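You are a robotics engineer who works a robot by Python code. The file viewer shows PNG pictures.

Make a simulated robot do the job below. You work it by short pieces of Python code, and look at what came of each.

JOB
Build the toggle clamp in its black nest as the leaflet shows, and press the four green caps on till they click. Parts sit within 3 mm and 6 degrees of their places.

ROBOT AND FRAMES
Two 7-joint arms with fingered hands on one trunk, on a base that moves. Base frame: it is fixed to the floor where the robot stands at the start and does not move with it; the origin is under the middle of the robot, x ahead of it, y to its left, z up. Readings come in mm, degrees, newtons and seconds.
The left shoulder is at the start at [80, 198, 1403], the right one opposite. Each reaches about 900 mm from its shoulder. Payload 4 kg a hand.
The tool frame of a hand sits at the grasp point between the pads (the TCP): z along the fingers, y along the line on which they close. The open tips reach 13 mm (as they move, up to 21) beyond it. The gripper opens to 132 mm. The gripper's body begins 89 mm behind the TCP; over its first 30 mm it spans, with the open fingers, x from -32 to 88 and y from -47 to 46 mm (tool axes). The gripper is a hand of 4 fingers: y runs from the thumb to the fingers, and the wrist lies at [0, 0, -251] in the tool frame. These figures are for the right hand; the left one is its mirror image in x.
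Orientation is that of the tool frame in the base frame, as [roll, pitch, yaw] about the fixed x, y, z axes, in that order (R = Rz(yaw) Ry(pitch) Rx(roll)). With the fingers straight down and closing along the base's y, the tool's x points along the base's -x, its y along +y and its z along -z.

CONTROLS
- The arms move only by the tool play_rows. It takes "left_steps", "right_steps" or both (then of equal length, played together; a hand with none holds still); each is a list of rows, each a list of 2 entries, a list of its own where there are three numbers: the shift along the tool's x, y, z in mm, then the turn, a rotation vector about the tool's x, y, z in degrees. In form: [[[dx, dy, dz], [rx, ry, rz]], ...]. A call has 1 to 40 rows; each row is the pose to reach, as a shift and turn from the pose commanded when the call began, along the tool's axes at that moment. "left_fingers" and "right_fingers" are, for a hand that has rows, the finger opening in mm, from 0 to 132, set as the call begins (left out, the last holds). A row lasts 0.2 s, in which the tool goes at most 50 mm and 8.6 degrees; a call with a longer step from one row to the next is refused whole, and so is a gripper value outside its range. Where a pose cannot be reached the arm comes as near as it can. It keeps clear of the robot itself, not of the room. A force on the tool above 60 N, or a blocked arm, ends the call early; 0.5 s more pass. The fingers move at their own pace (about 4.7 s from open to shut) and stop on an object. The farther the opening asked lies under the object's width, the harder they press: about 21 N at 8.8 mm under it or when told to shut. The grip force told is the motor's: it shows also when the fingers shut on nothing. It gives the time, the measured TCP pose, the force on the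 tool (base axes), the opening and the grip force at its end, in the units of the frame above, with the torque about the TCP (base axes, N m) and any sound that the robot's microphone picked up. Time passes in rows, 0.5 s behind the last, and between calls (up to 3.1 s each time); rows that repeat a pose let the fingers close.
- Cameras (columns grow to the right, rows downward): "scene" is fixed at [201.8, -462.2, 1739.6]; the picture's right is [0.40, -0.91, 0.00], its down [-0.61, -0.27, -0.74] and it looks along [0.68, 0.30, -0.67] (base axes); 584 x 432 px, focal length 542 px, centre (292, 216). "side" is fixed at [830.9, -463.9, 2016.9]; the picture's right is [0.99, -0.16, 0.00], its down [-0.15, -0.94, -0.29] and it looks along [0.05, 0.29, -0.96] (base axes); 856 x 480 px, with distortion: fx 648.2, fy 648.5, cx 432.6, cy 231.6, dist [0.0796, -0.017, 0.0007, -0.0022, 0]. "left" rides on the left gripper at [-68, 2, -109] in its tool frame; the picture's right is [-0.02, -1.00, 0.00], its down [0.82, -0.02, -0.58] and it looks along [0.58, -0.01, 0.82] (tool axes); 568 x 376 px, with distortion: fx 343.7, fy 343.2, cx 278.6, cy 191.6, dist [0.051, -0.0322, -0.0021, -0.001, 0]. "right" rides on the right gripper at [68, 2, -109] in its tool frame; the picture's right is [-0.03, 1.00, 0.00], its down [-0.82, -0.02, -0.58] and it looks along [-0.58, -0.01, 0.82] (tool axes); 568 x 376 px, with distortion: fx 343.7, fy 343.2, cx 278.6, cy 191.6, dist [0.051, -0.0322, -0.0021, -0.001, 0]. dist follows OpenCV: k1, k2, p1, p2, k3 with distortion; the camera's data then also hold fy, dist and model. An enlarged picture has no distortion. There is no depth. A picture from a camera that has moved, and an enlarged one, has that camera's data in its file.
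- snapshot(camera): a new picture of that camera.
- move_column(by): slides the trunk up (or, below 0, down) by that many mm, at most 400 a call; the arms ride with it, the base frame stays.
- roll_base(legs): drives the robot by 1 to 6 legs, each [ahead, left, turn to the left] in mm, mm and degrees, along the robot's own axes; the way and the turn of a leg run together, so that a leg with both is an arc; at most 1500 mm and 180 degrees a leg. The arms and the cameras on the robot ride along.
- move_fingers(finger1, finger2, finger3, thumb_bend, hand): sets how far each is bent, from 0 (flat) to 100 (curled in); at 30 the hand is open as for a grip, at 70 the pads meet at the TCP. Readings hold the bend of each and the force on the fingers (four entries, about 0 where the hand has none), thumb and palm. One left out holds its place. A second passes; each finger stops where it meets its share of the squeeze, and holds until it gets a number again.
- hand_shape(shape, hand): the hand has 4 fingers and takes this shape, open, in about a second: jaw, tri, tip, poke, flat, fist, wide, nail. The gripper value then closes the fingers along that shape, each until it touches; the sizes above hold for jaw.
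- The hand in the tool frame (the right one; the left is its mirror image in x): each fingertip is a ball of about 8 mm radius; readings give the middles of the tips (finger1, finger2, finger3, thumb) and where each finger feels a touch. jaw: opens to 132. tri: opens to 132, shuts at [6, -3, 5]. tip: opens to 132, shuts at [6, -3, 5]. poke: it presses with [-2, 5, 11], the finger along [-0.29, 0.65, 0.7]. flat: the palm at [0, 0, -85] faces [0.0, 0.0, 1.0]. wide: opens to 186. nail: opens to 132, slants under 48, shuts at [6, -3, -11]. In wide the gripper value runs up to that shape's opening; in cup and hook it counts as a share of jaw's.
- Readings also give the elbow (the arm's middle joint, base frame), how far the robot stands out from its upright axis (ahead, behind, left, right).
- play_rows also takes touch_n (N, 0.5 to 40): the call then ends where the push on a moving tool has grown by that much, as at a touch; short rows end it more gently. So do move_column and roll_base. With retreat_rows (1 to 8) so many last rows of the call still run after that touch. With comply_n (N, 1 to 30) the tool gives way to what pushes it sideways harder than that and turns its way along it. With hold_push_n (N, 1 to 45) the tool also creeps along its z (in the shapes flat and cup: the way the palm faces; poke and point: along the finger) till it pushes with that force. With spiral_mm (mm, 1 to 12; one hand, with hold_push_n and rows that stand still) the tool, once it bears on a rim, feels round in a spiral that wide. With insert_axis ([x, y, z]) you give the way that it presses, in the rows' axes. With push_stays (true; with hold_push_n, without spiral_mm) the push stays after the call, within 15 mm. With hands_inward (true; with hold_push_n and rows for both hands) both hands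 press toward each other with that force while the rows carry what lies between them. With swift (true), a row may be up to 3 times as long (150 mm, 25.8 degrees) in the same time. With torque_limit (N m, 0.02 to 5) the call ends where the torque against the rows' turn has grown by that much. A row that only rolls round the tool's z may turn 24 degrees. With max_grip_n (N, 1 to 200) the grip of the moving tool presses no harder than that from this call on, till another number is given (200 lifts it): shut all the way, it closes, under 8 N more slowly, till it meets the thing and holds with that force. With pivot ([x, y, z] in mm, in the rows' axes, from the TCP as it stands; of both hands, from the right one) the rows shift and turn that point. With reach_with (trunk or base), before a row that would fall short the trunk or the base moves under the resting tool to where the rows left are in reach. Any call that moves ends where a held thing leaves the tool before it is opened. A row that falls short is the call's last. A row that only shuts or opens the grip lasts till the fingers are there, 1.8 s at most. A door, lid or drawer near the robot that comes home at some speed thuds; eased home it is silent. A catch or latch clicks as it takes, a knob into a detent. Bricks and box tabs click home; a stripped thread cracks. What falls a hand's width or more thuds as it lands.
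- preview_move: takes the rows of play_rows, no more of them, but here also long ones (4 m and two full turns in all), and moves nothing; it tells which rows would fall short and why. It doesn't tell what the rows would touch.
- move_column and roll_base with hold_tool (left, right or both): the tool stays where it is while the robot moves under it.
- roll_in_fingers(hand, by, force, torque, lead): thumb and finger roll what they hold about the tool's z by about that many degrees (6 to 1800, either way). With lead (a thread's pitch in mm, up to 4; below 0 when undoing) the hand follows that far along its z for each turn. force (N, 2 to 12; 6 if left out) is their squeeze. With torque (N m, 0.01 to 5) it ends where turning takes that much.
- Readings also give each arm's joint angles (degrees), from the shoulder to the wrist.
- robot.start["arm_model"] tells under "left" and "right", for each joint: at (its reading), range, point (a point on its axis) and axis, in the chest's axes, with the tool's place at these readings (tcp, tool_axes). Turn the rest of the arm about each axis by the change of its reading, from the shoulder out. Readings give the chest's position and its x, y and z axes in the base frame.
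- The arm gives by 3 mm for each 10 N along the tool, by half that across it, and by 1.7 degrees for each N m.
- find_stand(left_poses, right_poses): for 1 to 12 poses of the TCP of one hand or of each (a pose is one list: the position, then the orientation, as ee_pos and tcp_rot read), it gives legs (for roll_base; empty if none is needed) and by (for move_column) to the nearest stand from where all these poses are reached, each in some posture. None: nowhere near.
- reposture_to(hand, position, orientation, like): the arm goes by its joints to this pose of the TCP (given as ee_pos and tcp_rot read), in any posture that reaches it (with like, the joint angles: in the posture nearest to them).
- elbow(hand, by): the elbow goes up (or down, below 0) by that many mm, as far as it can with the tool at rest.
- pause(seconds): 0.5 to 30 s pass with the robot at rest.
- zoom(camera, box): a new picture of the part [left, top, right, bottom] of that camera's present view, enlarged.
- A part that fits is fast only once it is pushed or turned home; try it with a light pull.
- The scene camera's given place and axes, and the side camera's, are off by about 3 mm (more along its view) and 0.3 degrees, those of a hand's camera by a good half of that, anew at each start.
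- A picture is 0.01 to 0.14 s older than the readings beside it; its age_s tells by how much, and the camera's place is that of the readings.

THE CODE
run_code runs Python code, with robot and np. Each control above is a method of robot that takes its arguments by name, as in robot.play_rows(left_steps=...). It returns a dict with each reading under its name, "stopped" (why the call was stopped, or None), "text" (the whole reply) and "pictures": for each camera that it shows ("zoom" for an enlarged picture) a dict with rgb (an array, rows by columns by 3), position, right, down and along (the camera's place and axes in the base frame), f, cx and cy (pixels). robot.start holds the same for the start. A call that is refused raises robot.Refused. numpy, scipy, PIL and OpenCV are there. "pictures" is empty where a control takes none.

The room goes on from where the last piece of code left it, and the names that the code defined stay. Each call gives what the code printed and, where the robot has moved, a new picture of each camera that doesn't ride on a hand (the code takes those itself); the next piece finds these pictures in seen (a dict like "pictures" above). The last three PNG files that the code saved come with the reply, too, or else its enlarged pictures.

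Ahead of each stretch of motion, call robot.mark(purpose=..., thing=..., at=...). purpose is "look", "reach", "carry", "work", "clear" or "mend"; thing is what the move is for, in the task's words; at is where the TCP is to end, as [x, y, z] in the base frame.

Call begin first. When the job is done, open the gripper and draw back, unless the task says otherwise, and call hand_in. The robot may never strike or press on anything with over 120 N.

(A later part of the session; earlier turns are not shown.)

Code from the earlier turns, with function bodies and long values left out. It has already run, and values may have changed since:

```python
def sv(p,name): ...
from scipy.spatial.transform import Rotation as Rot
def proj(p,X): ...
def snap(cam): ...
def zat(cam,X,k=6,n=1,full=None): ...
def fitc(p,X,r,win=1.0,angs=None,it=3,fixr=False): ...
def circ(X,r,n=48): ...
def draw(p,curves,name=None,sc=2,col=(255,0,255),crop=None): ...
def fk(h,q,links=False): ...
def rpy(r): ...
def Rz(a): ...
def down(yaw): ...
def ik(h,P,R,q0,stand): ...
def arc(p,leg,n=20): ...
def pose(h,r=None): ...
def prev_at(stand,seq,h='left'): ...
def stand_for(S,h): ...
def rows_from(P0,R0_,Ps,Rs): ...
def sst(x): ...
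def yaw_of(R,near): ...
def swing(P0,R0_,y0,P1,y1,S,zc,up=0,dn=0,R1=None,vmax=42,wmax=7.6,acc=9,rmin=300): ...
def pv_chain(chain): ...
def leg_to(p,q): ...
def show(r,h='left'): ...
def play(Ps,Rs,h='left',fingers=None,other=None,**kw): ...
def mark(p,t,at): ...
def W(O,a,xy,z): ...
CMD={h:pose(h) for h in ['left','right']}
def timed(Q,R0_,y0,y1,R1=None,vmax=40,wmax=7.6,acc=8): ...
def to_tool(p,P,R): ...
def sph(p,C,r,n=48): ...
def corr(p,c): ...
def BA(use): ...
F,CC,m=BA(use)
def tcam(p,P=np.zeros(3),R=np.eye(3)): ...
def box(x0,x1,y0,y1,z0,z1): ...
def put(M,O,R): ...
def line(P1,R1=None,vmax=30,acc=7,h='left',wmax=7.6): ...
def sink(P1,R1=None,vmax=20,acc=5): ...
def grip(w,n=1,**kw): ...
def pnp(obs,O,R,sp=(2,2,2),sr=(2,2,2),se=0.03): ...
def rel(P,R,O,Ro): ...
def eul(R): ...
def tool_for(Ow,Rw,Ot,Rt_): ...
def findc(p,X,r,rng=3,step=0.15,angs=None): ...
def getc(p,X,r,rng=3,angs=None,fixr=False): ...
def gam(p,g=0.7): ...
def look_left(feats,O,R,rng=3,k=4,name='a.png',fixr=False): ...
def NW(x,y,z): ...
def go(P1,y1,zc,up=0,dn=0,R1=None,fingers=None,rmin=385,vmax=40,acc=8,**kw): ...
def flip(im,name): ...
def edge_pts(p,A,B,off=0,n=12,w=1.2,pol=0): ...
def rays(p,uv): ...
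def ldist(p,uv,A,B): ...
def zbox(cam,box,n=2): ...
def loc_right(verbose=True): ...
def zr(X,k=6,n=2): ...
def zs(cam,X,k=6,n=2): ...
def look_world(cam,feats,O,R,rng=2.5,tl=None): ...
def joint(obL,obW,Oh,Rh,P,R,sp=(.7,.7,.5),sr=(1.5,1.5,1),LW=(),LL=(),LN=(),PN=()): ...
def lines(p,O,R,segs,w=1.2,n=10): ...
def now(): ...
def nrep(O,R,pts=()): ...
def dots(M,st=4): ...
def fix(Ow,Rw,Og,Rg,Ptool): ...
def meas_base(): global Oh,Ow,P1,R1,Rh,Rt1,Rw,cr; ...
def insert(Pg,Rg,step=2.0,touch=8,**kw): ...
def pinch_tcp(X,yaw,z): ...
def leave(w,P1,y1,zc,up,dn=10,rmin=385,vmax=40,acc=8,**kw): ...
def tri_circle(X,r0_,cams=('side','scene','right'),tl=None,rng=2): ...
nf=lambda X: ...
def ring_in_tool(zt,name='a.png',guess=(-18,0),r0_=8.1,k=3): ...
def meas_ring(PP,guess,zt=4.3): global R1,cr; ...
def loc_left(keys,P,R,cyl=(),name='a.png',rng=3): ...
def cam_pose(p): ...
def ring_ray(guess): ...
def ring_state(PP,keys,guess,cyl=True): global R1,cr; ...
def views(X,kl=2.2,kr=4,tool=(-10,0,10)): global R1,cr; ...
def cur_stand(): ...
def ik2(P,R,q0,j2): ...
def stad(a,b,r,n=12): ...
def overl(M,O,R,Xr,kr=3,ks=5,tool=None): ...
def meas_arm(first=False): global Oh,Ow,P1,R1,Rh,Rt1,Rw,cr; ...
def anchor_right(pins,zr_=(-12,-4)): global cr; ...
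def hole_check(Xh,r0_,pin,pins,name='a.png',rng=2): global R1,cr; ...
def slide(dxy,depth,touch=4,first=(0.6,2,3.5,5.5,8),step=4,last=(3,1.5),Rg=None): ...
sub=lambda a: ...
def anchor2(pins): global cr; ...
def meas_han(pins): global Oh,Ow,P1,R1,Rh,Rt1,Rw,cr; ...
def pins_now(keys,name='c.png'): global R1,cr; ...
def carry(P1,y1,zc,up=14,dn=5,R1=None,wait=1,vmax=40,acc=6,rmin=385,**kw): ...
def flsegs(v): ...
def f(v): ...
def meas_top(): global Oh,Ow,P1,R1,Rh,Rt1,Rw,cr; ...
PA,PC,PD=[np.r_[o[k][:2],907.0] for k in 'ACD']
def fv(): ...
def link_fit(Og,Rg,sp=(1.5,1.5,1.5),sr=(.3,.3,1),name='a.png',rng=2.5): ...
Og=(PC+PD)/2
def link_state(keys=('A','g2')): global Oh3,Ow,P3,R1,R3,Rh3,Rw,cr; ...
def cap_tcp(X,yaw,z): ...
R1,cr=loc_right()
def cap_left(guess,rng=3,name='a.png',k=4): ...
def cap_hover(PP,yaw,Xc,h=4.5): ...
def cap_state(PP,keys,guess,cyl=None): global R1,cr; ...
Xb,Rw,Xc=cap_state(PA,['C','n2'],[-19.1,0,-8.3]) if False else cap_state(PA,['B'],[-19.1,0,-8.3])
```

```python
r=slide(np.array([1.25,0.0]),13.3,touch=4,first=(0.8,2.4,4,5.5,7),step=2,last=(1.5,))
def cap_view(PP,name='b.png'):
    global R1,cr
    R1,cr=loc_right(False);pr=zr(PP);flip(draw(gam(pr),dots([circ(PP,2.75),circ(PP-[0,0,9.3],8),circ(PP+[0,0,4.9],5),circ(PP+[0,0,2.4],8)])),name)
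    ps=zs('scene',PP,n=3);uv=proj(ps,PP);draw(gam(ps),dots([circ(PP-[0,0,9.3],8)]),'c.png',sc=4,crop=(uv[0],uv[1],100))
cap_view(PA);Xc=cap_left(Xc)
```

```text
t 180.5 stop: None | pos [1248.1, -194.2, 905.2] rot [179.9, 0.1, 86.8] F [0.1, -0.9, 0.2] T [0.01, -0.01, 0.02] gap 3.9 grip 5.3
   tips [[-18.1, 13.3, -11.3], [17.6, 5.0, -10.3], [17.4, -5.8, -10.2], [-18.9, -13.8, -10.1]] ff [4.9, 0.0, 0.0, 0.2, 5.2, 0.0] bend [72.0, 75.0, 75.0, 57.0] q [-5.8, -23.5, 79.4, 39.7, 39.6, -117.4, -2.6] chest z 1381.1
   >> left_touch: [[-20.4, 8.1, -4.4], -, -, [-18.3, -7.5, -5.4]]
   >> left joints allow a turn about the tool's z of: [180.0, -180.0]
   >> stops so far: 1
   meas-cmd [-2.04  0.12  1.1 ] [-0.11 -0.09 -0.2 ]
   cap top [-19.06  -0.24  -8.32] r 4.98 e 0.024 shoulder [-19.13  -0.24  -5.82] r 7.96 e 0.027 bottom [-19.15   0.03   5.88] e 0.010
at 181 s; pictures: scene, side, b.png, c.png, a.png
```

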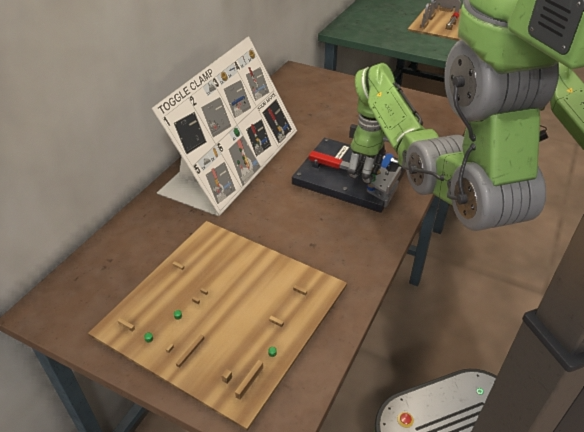

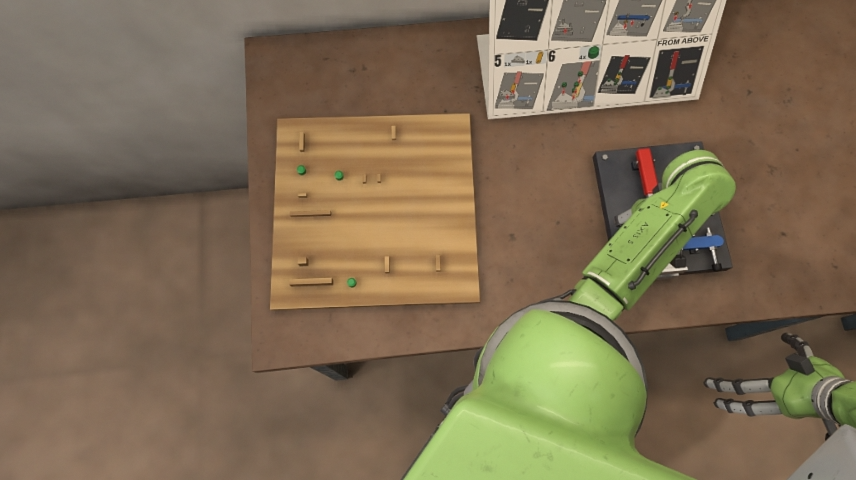

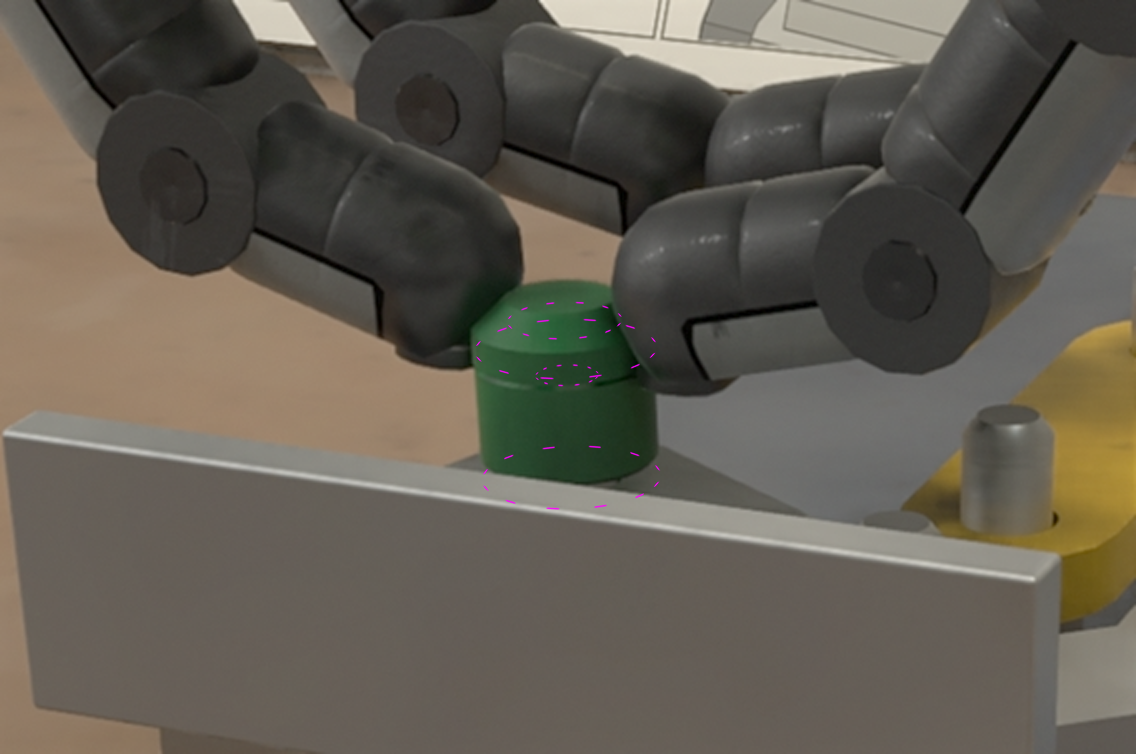

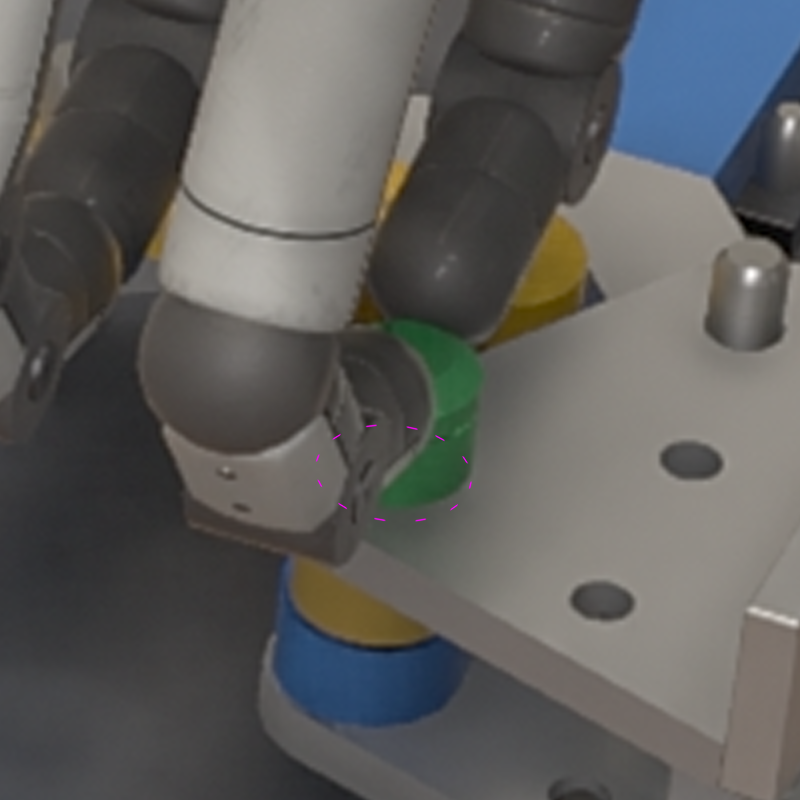

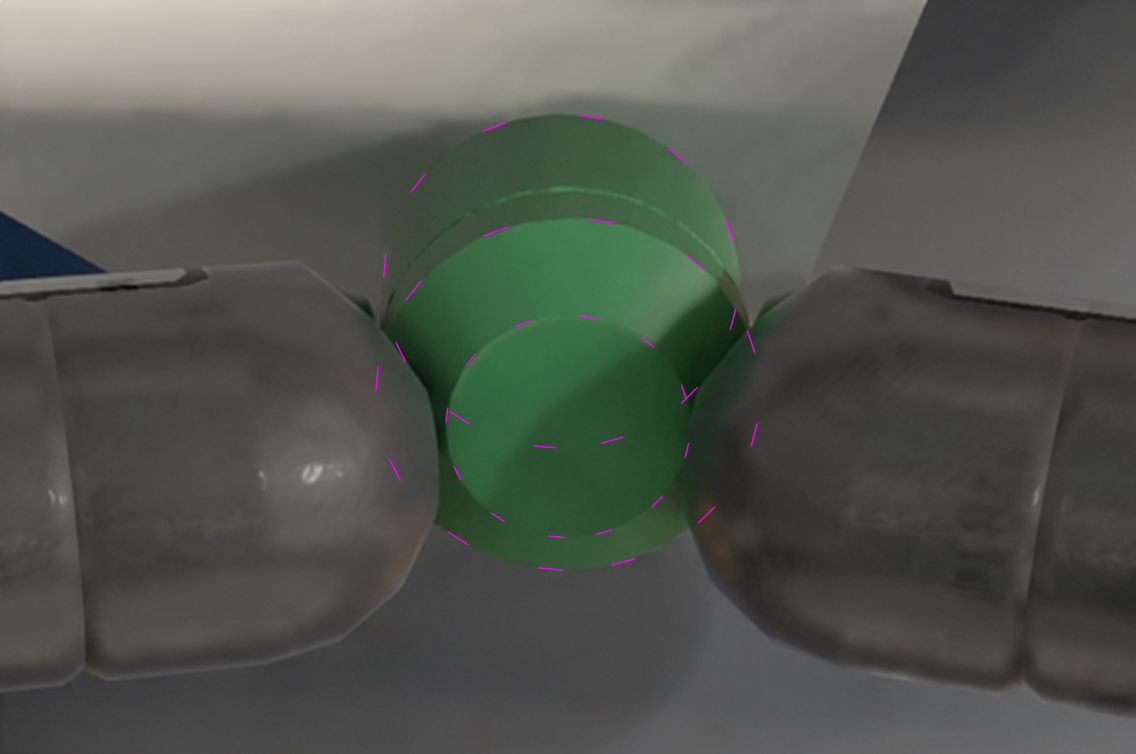

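```python
mark('work','green cap',CMD['left'][0]-[0,0,5])
Pc,Rc=CMD['left'];ds=[1,2,3,4,5,6,7]
r=play([Pc-[0,0,d] for d in ds],[Rc]*len(ds),touch_n=14,max_grip_n=12)
cap_view(PA);Xc=cap_left(Xc)
```

```text
t 182.1 stop: None | pos [1249.8, -194.0, 902.5] rot [179.9, 0.1, 86.7] F [-2.2, 1.9, 10.2] T [-0.19, 0.02, -0.04] gap 4.4 grip 12.0
   tips [[-18.0, 13.1, -12.0], [18.0, 6.1, -10.8], [17.8, -6.3, -10.7], [-18.6, -12.8, -12.1]] ff [12.4, 0.0, 0.0, 0.1, 16.2, 0.1] bend [73.0, 76.0, 75.0, 57.0] q [-5.8, -22.9, 78.7, 39.4, 39.4, -116.9, -3.0] chest z 1382.3
   >> left_touch: [[-19.9, 7.0, -4.7], -, -, [-17.6, -7.8, -6.2]]
   >> left joints allow a turn about the tool's z of: [180.0, -180.0]
   >> heard: snap
   >> stops so far: 1
   meas-cmd [-0.34  0.32  5.4 ] [-0.11 -0.09 -0.3 ]
   cap top [-18.75  -0.11  -8.32] r 5.04 e 0.016 shoulder [-18.79  -0.12  -5.82] r 8.06 e 0.023 bottom [-18.84  -0.16   5.88] e 0.022
at 182 s; pictures: scene, side, b.png, c.png, a.png
```

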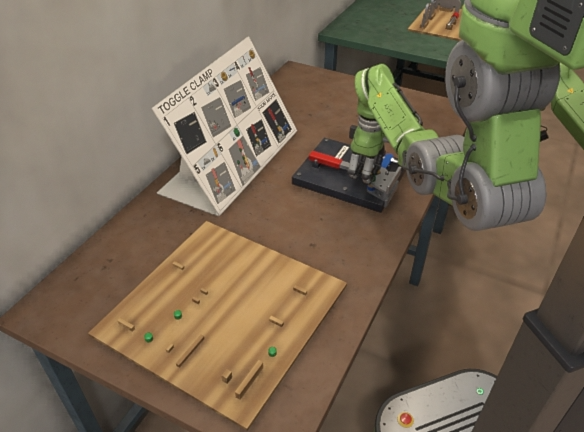

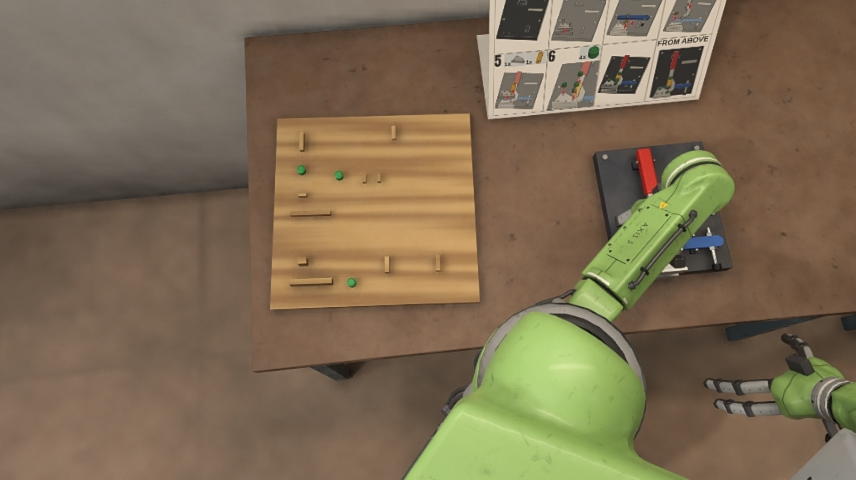

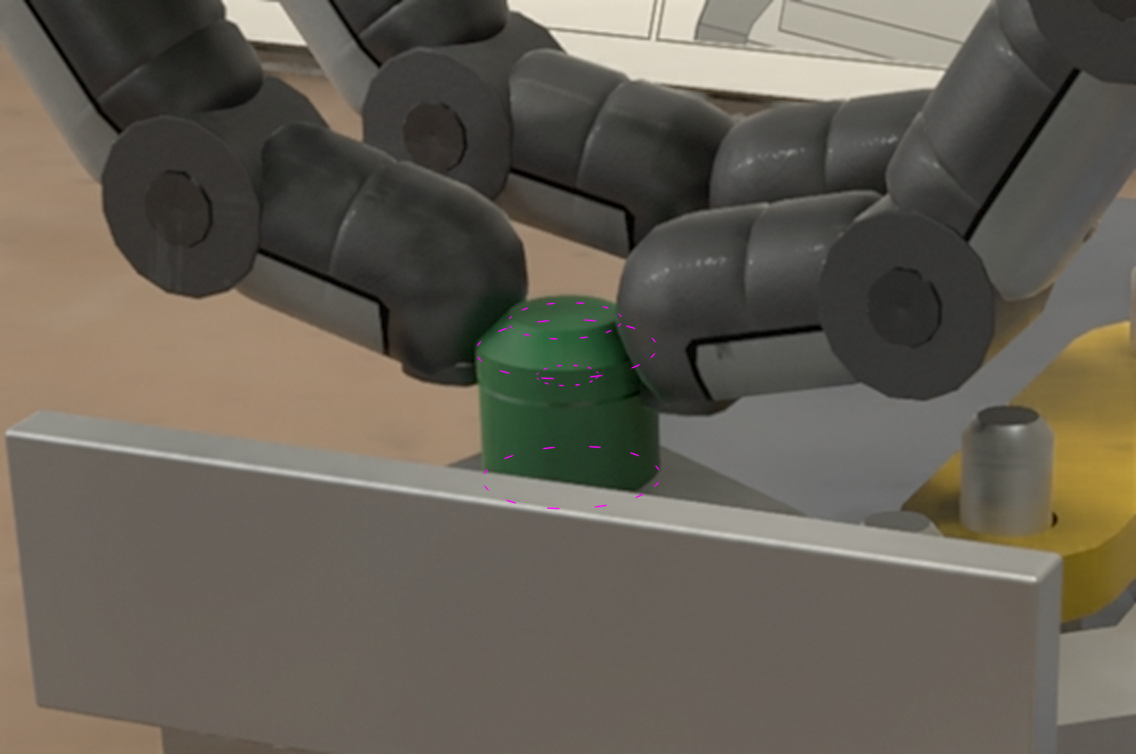

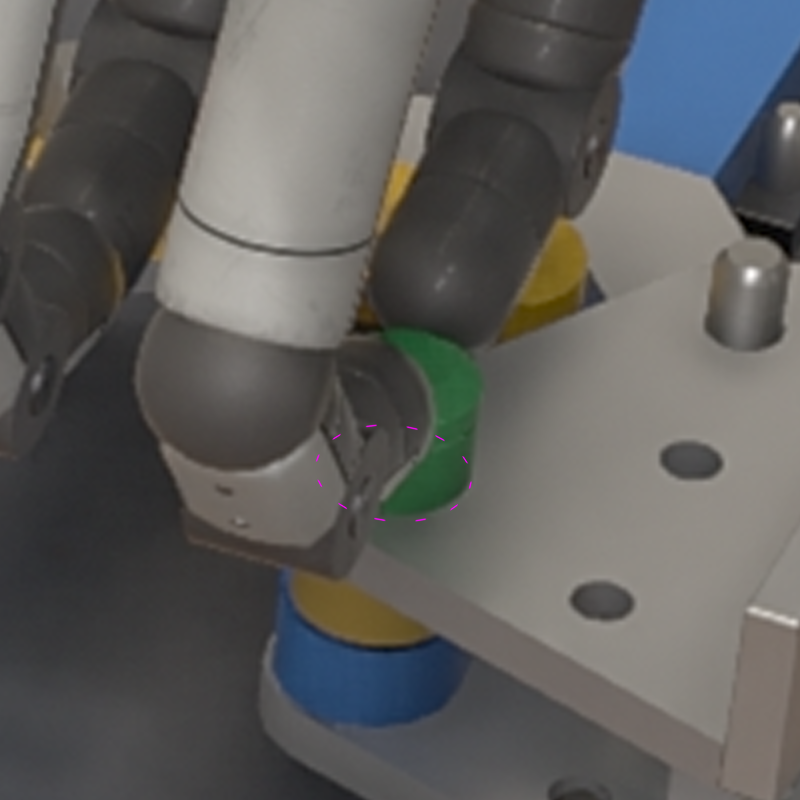

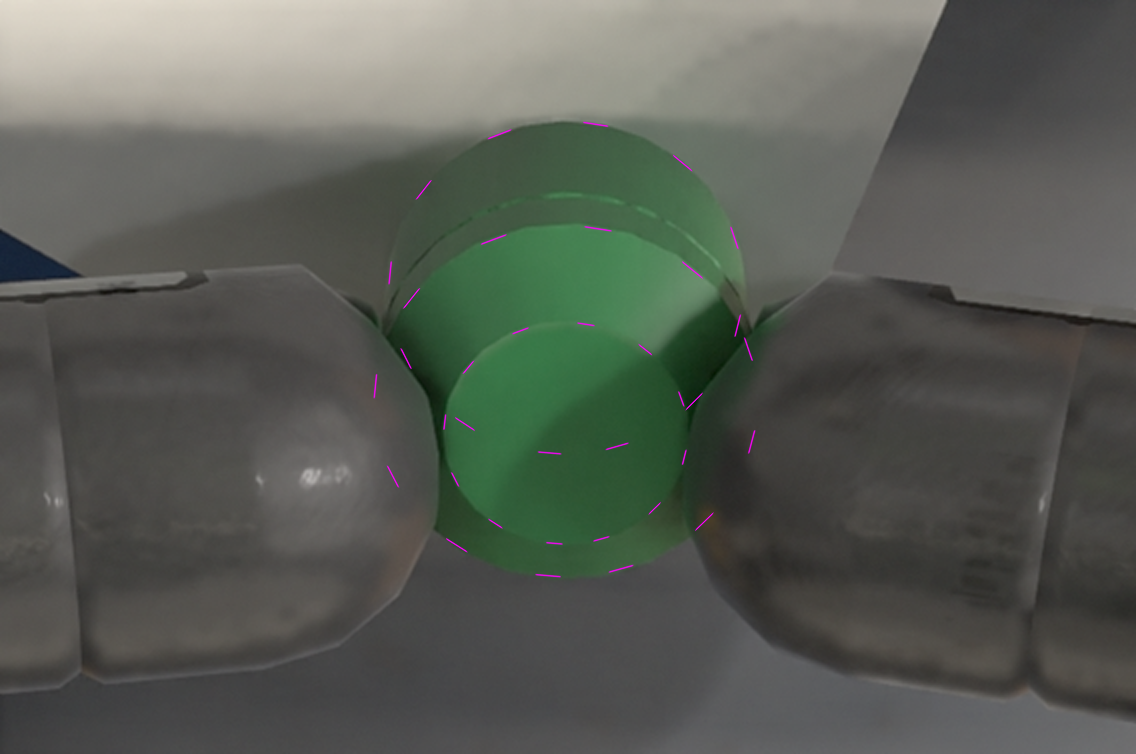

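```python
Pc,Rc=CMD['left'];ds=[3,6,7.7,7.7,7.7]
mark('work','green cap',Pc+[0,0,7.7])
r=play([Pc+[0,0,d] for d in ds],[Rc]*len(ds))
cap_view(PA);Xc=cap_left(Xc)
```

```text
t 183.2 stop: None | pos [1249.7, -194.5, 904.1] rot [180.0, 0.1, 86.7] F [-0.1, 1.6, -1.7] T [0.07, 0.04, -0.01] gap 3.2 grip 11.7
   tips [[-17.8, 13.0, -11.3], [18.0, 6.1, -10.8], [17.8, -6.3, -10.7], [-18.4, -12.2, -11.3]] ff [11.2, 0.1, 0.0, 0.0, 10.4, 0.0] bend [72.0, 76.0, 75.0, 57.0] q [-6.0, -23.5, 79.4, 39.7, 39.5, -117.3, -2.6] chest z 1380.7
   >> left_mean force: [0.26, 1.76, -1.59]
   >> left_touch: [[-19.2, 6.5, -4.8], -, -, [-18.7, -8.0, -5.7]]
   >> right_mean force: [0.41, -0.03, 0.26]
   >> left joints allow a turn about the tool's z of: [180.0, -180.0]
   >> stops so far: 1
   meas-cmd [-0.44 -0.18 -0.7 ] [-0.1   0.01 -0.3 ]
   cap top [-19.18  -0.16  -8.32] r 5.00 e 0.024 shoulder [-19.21  -0.17  -5.82] r 8.00 e 0.028 bottom [-19.12  -0.19   5.88] e 0.002
at 183 s; pictures: scene, side, b.png, c.png, a.png
```

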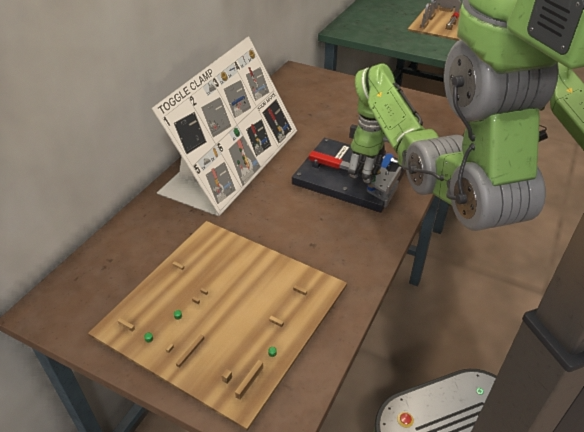

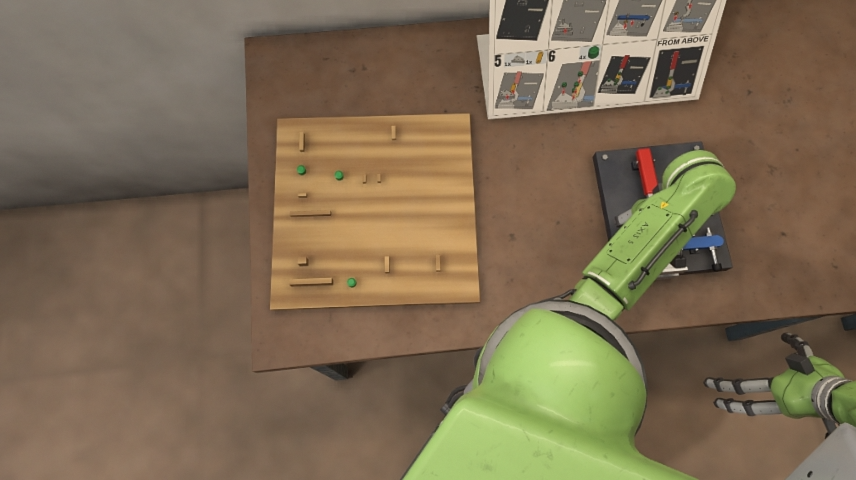

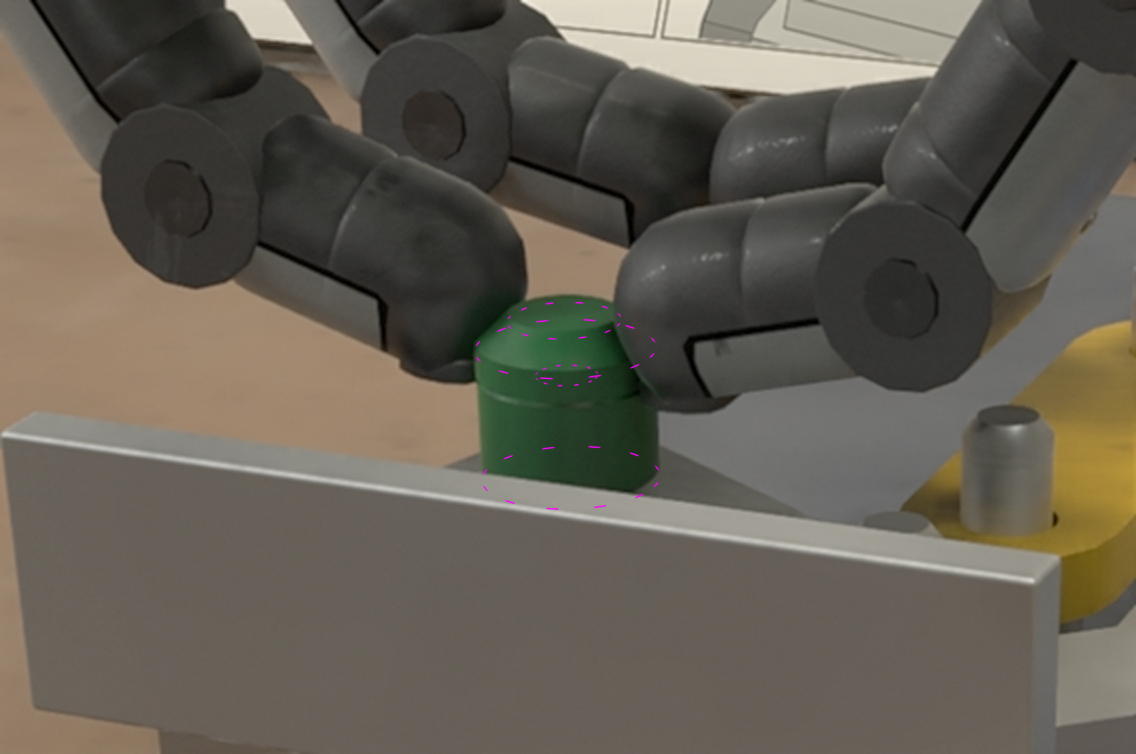

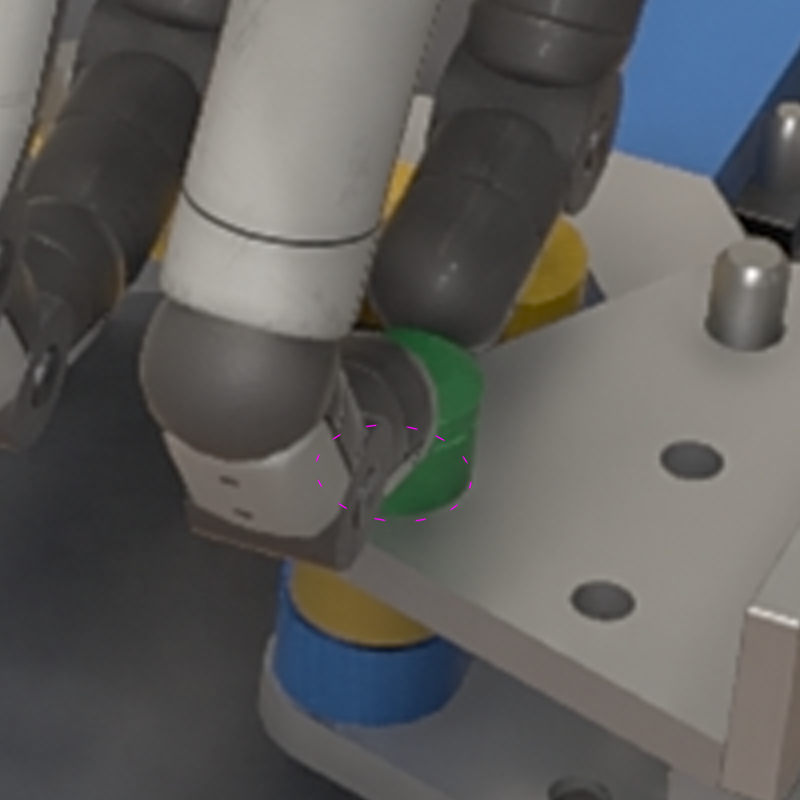

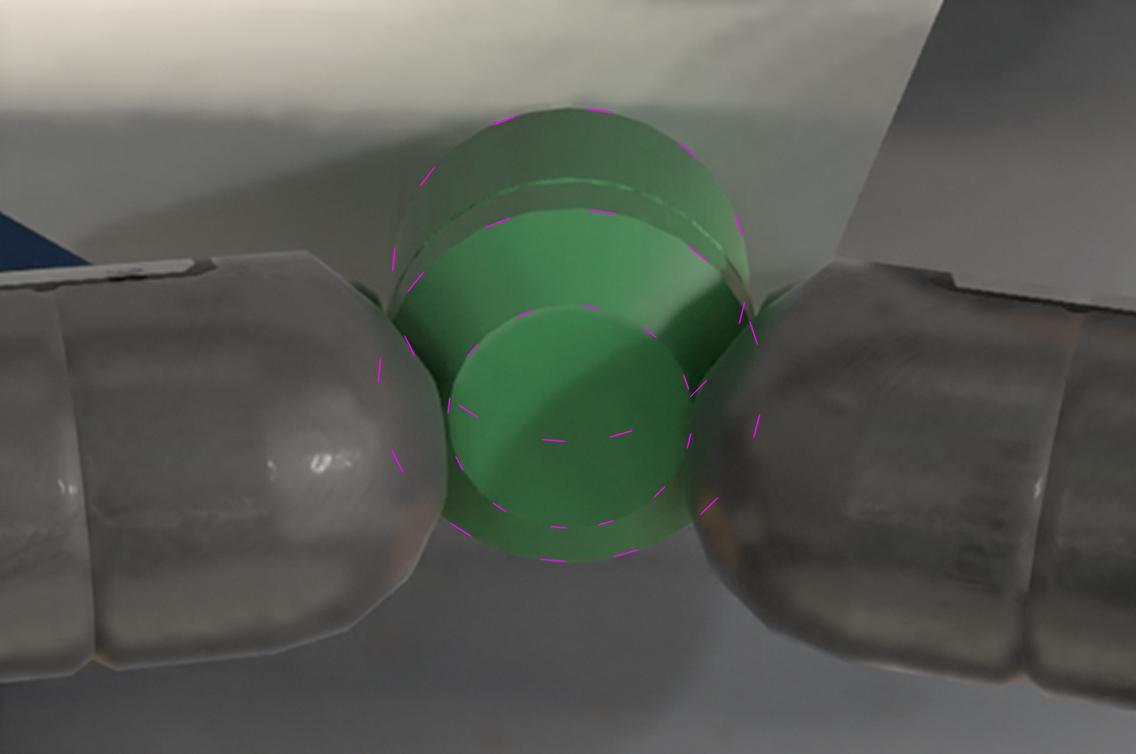

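```python
def foot(X,yaw):
    Pt=cap_tcp(X,yaw,855);Rr=down(yaw);o=[]
    for sx in(-18,18):
        for sy in(-1,1):
            o.append(Pt+np.array([[sx-8,sy*(5 if sx<0 else 0),-2],[sx-8,sy*22,-2],[sx-9,sy*50,-12],[sx+9,sy*50,-12],[sx+8,sy*22,-2],[sx+8,sy*(5 if sx<0 else 0),-2]])@Rr.T)
    return o
Ms=foot(F['cap1'],45)+foot(F['cap4'],110)+foot(F['cap3'],75)
for cam,nm in(('side','a.png'),('scene','b.png')):
    draw(gam(zs(cam,np.array([715,-55,860.]),k=2.3 if cam=='side' else 2.6,n=2)),Ms,nm,sc=2)
ps=zs('scene',np.array([700,-178,860.]),k=6,n=2)
draw(gam(ps),dots([np.array([[695,-172,z],[695,-181,z],[620,-178,z]]) for z in(849.5,859.5,869.5)]),'c.png')
```

```text
at 183 s; pictures: a.png, b.png, c.png
```

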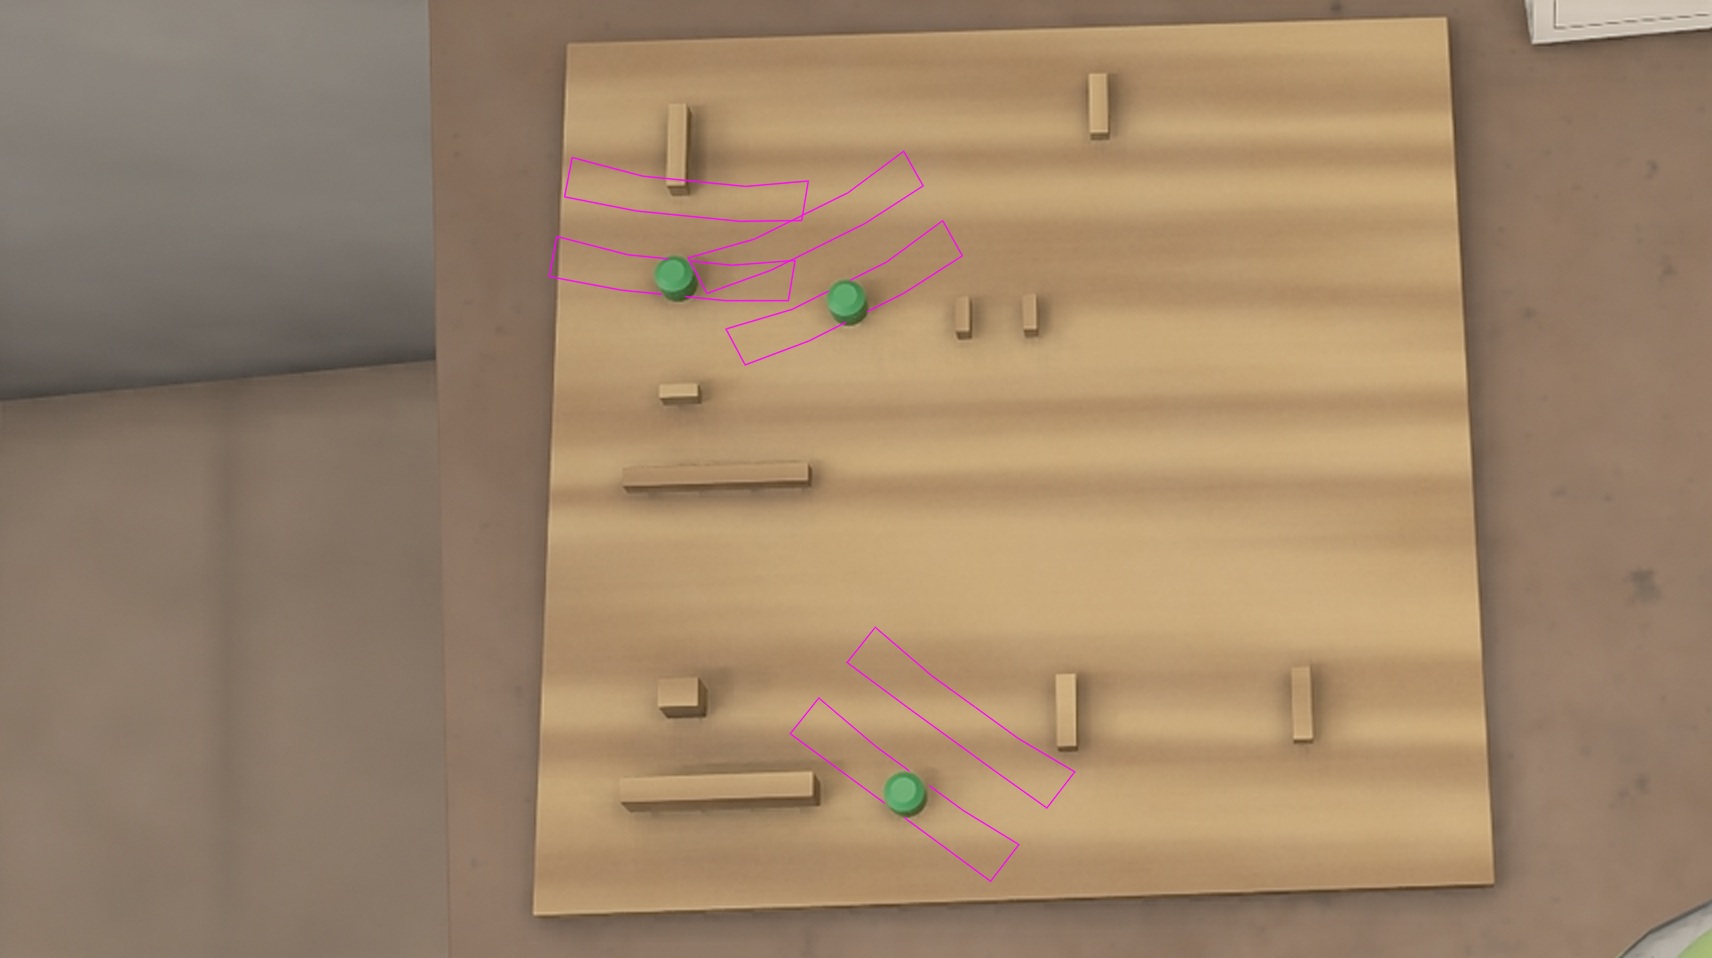

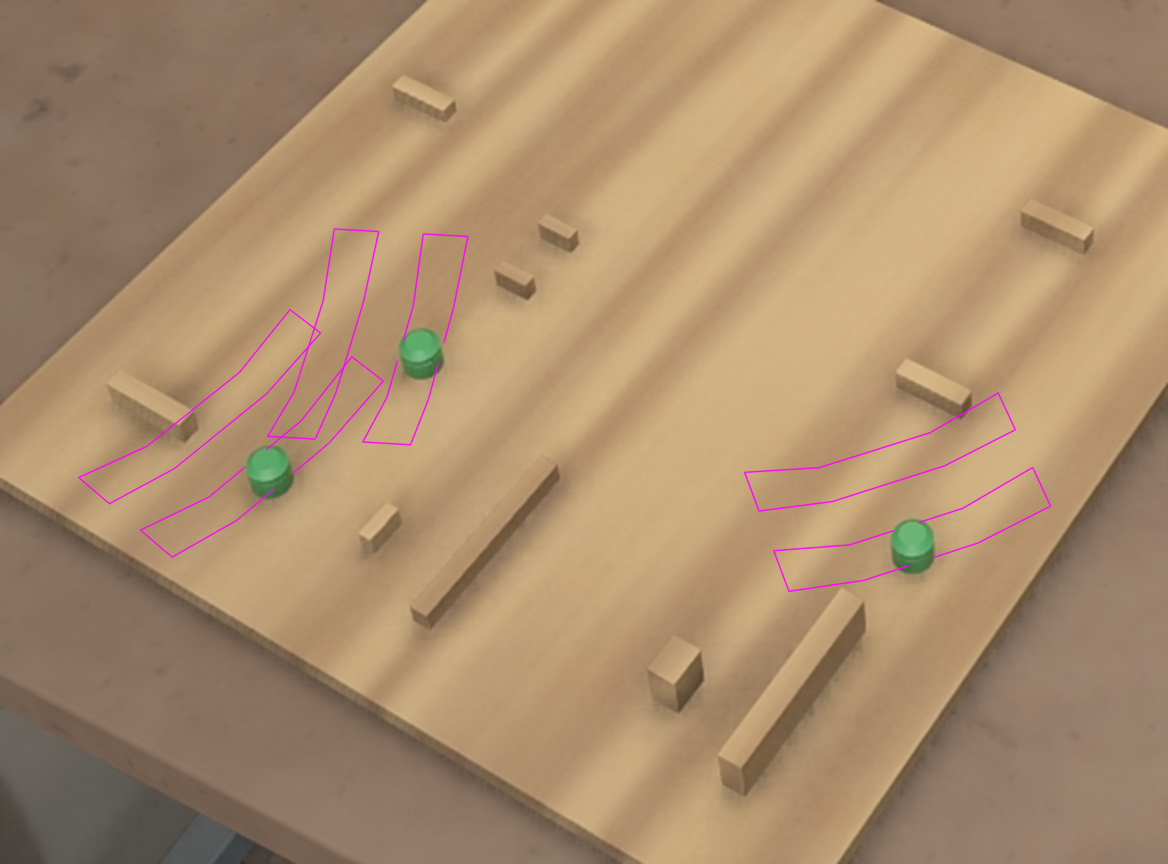

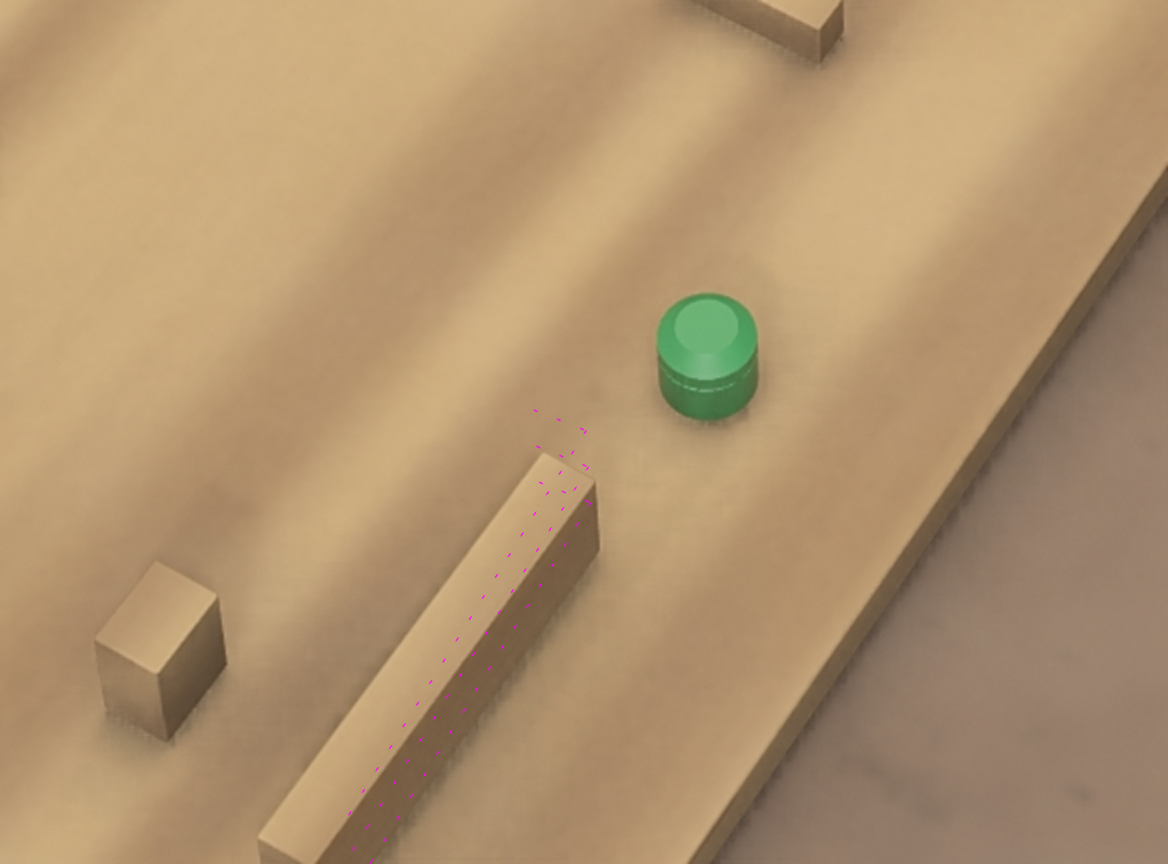

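```python
mark('reach','green cap',cap_tcp(F['cap1'],45,855))
r=leave(26,cap_tcp(F['cap1'],45,859)+[1.3,0,0],45,935,up=12,dn=20,acc=7,rmin=385)
P,R=now();g=R.T@(F['cap1']-P);print(g);Xc=cap_left(g)
sv(gam(zs('scene',F['cap1'],n=2)),'b.png')
R1,cr=loc_right();flip(gam(zr(Og-[15,15,0],k=4))['rgb'].astype('uint8'),'c.png')
```

```text
22 every row is in reach
t 189.7 stop: None | pos [735.8, -174.5, 858.4] rot [179.9, 0.1, 45.2] F [0.1, -0.2, 1.1] T [0.01, 0.02, 0.01] gap 24.4 grip 0.1
   tips [[-18.2, 20.6, -11.0], [17.9, 21.0, -9.3], [18.1, -21.2, -10.1], [-18.8, -21.2, -11.1]] ff [0.0, 0.0, 0.0, 0.0, 0.0, 0.1] bend [67.0, 67.0, 67.0, 52.0] q [81.8, -30.7, 60.6, 67.1, 40.7, -119.9, -130.5] chest z 1380.0
   >> left joints allow a turn about the tool's z of: [50.0, -310.0]
   >> stops so far: 1
   meas-cmd [-1.46  0.85 -0.6 ] [-0.14 -0.    0.2 ]
[-18.92   0.23  -5.34]
   cap top [-17.98   0.85  -5.34] r 4.95 e 0.018 shoulder [-18.     0.84  -2.84] r 7.93 e 0.014 bottom [-17.82   0.8    8.86] e 0.005
   right loc 6 [-1.61 -0.85  0.39 -0.11  0.13 -0.1 ] cost 9.7
at 190 s; pictures: scene, side, a.png, b.png, c.png
```

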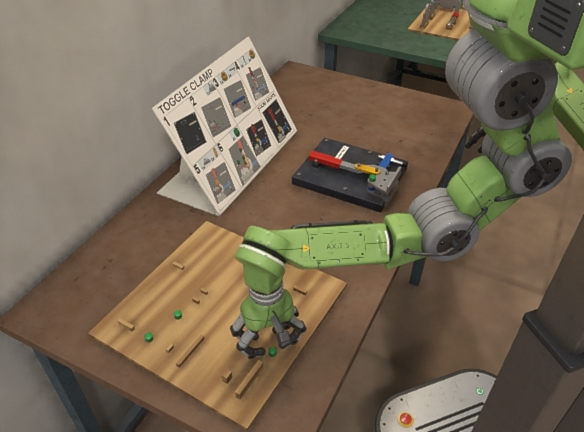

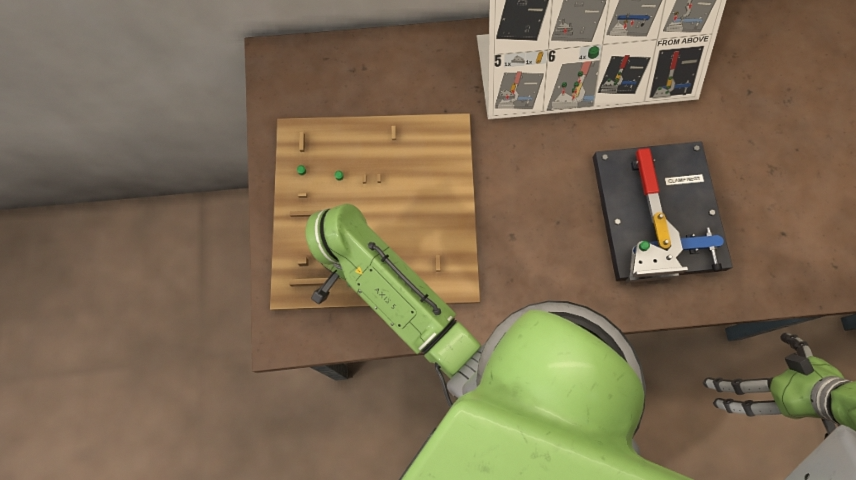

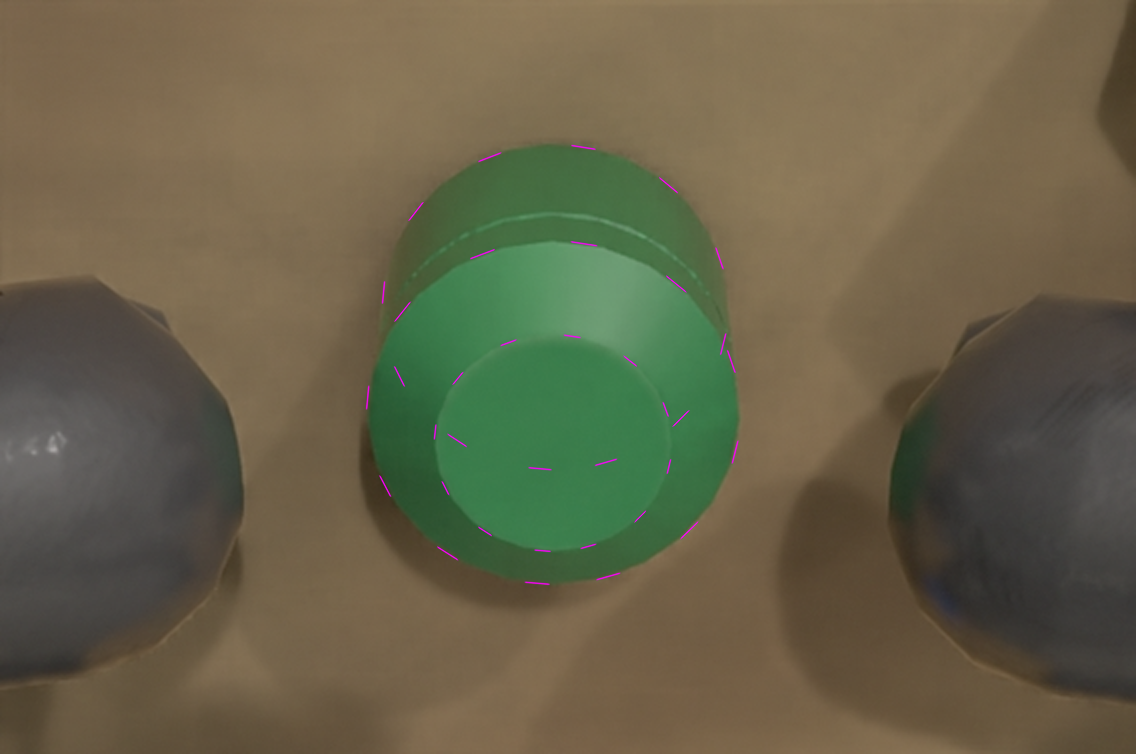

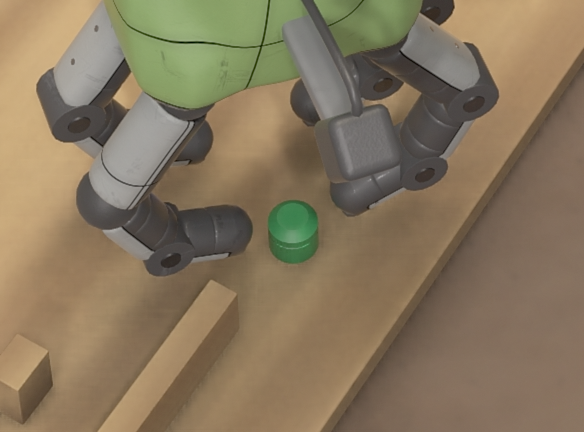

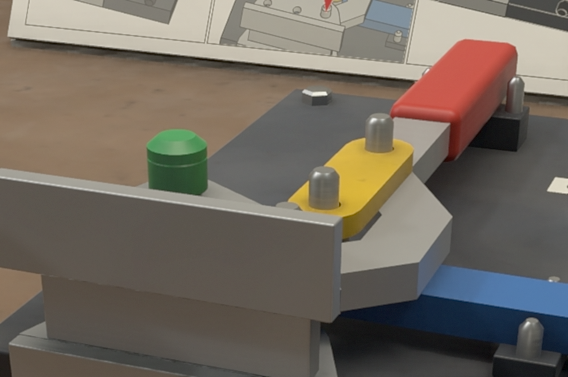

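```python
def cap_depth(g):
    g=np.array(g,float);full=tcam(snap('left'));p=tcam(zat('left',g+[0,0,5],k=4,full=full,n=3));an=np.r_[np.arange(-55,56,5),np.arange(125,236,5)]
    Xs,rs,es,_=fitc(p,g+[0,0,2.5],8,win=.45,it=2,angs=an);c=p['position'];return c+(Xs-c)*7.99/rs-[0,0,2.5]
def cap_take(Xc):
    Pc,Rc=CMD['left'];Pg=Pc+Rc@(np.array(Xc)-[-18.7,0,-9.2])
    return play([Pc+u*(Pg-Pc) for u in(.7,1,1,1,1,1)],[Rc]*6,fingers=0,max_grip_n=7)
Xd=cap_depth(Xc);print(Xd)
r=cap_take(0.6*Xd+0.4*Xc)
Xc=cap_left([-18.8,0,-9.2]);print(cap_depth(Xc))
```

```text
[-17.64   0.84  -4.58]
t 191.4 stop: None | pos [737.3, -174.3, 856.2] rot [179.9, 0.2, 45.2] F [0.9, -0.4, 1.9] T [-0.03, 0.03, -0.02] gap 6.4 grip 4.7
   tips [[-18.1, 12.0, -11.3], [18.2, 6.1, -12.5], [18.1, -6.5, -11.9], [-19.4, -14.5, -10.7]] ff [4.6, 0.0, 0.1, 0.0, 4.0, 0.0] bend [73.0, 75.0, 76.0, 56.0] q [81.5, -30.5, 60.0, 67.0, 40.3, -119.1, -130.7] chest z 1380.0
   >> left_mean force: [0.2, -0.03, 0.76]
   >> left_touch: [[-18.9, 7.1, -4.5], -, -, [-17.0, -9.0, -5.7]]
   >> right_mean force: [-0.06, 0.1, -0.02]
   >> left joints allow a turn about the tool's z of: [50.0, -310.0]
   >> stops so far: 1
   meas-cmd [-1.2   1.    1.52] [-0.21  0.07  0.2 ]
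   cap top [-18.98  -0.59  -9.2 ] r 4.95 e 0.016 shoulder [-18.99  -0.59  -6.7 ] r 7.95 e 0.020 bottom [-18.81  -0.62   5.  ] e 0.016
[-18.7   -0.61  -8.59]
at 191 s; pictures: scene, side, a.png
```

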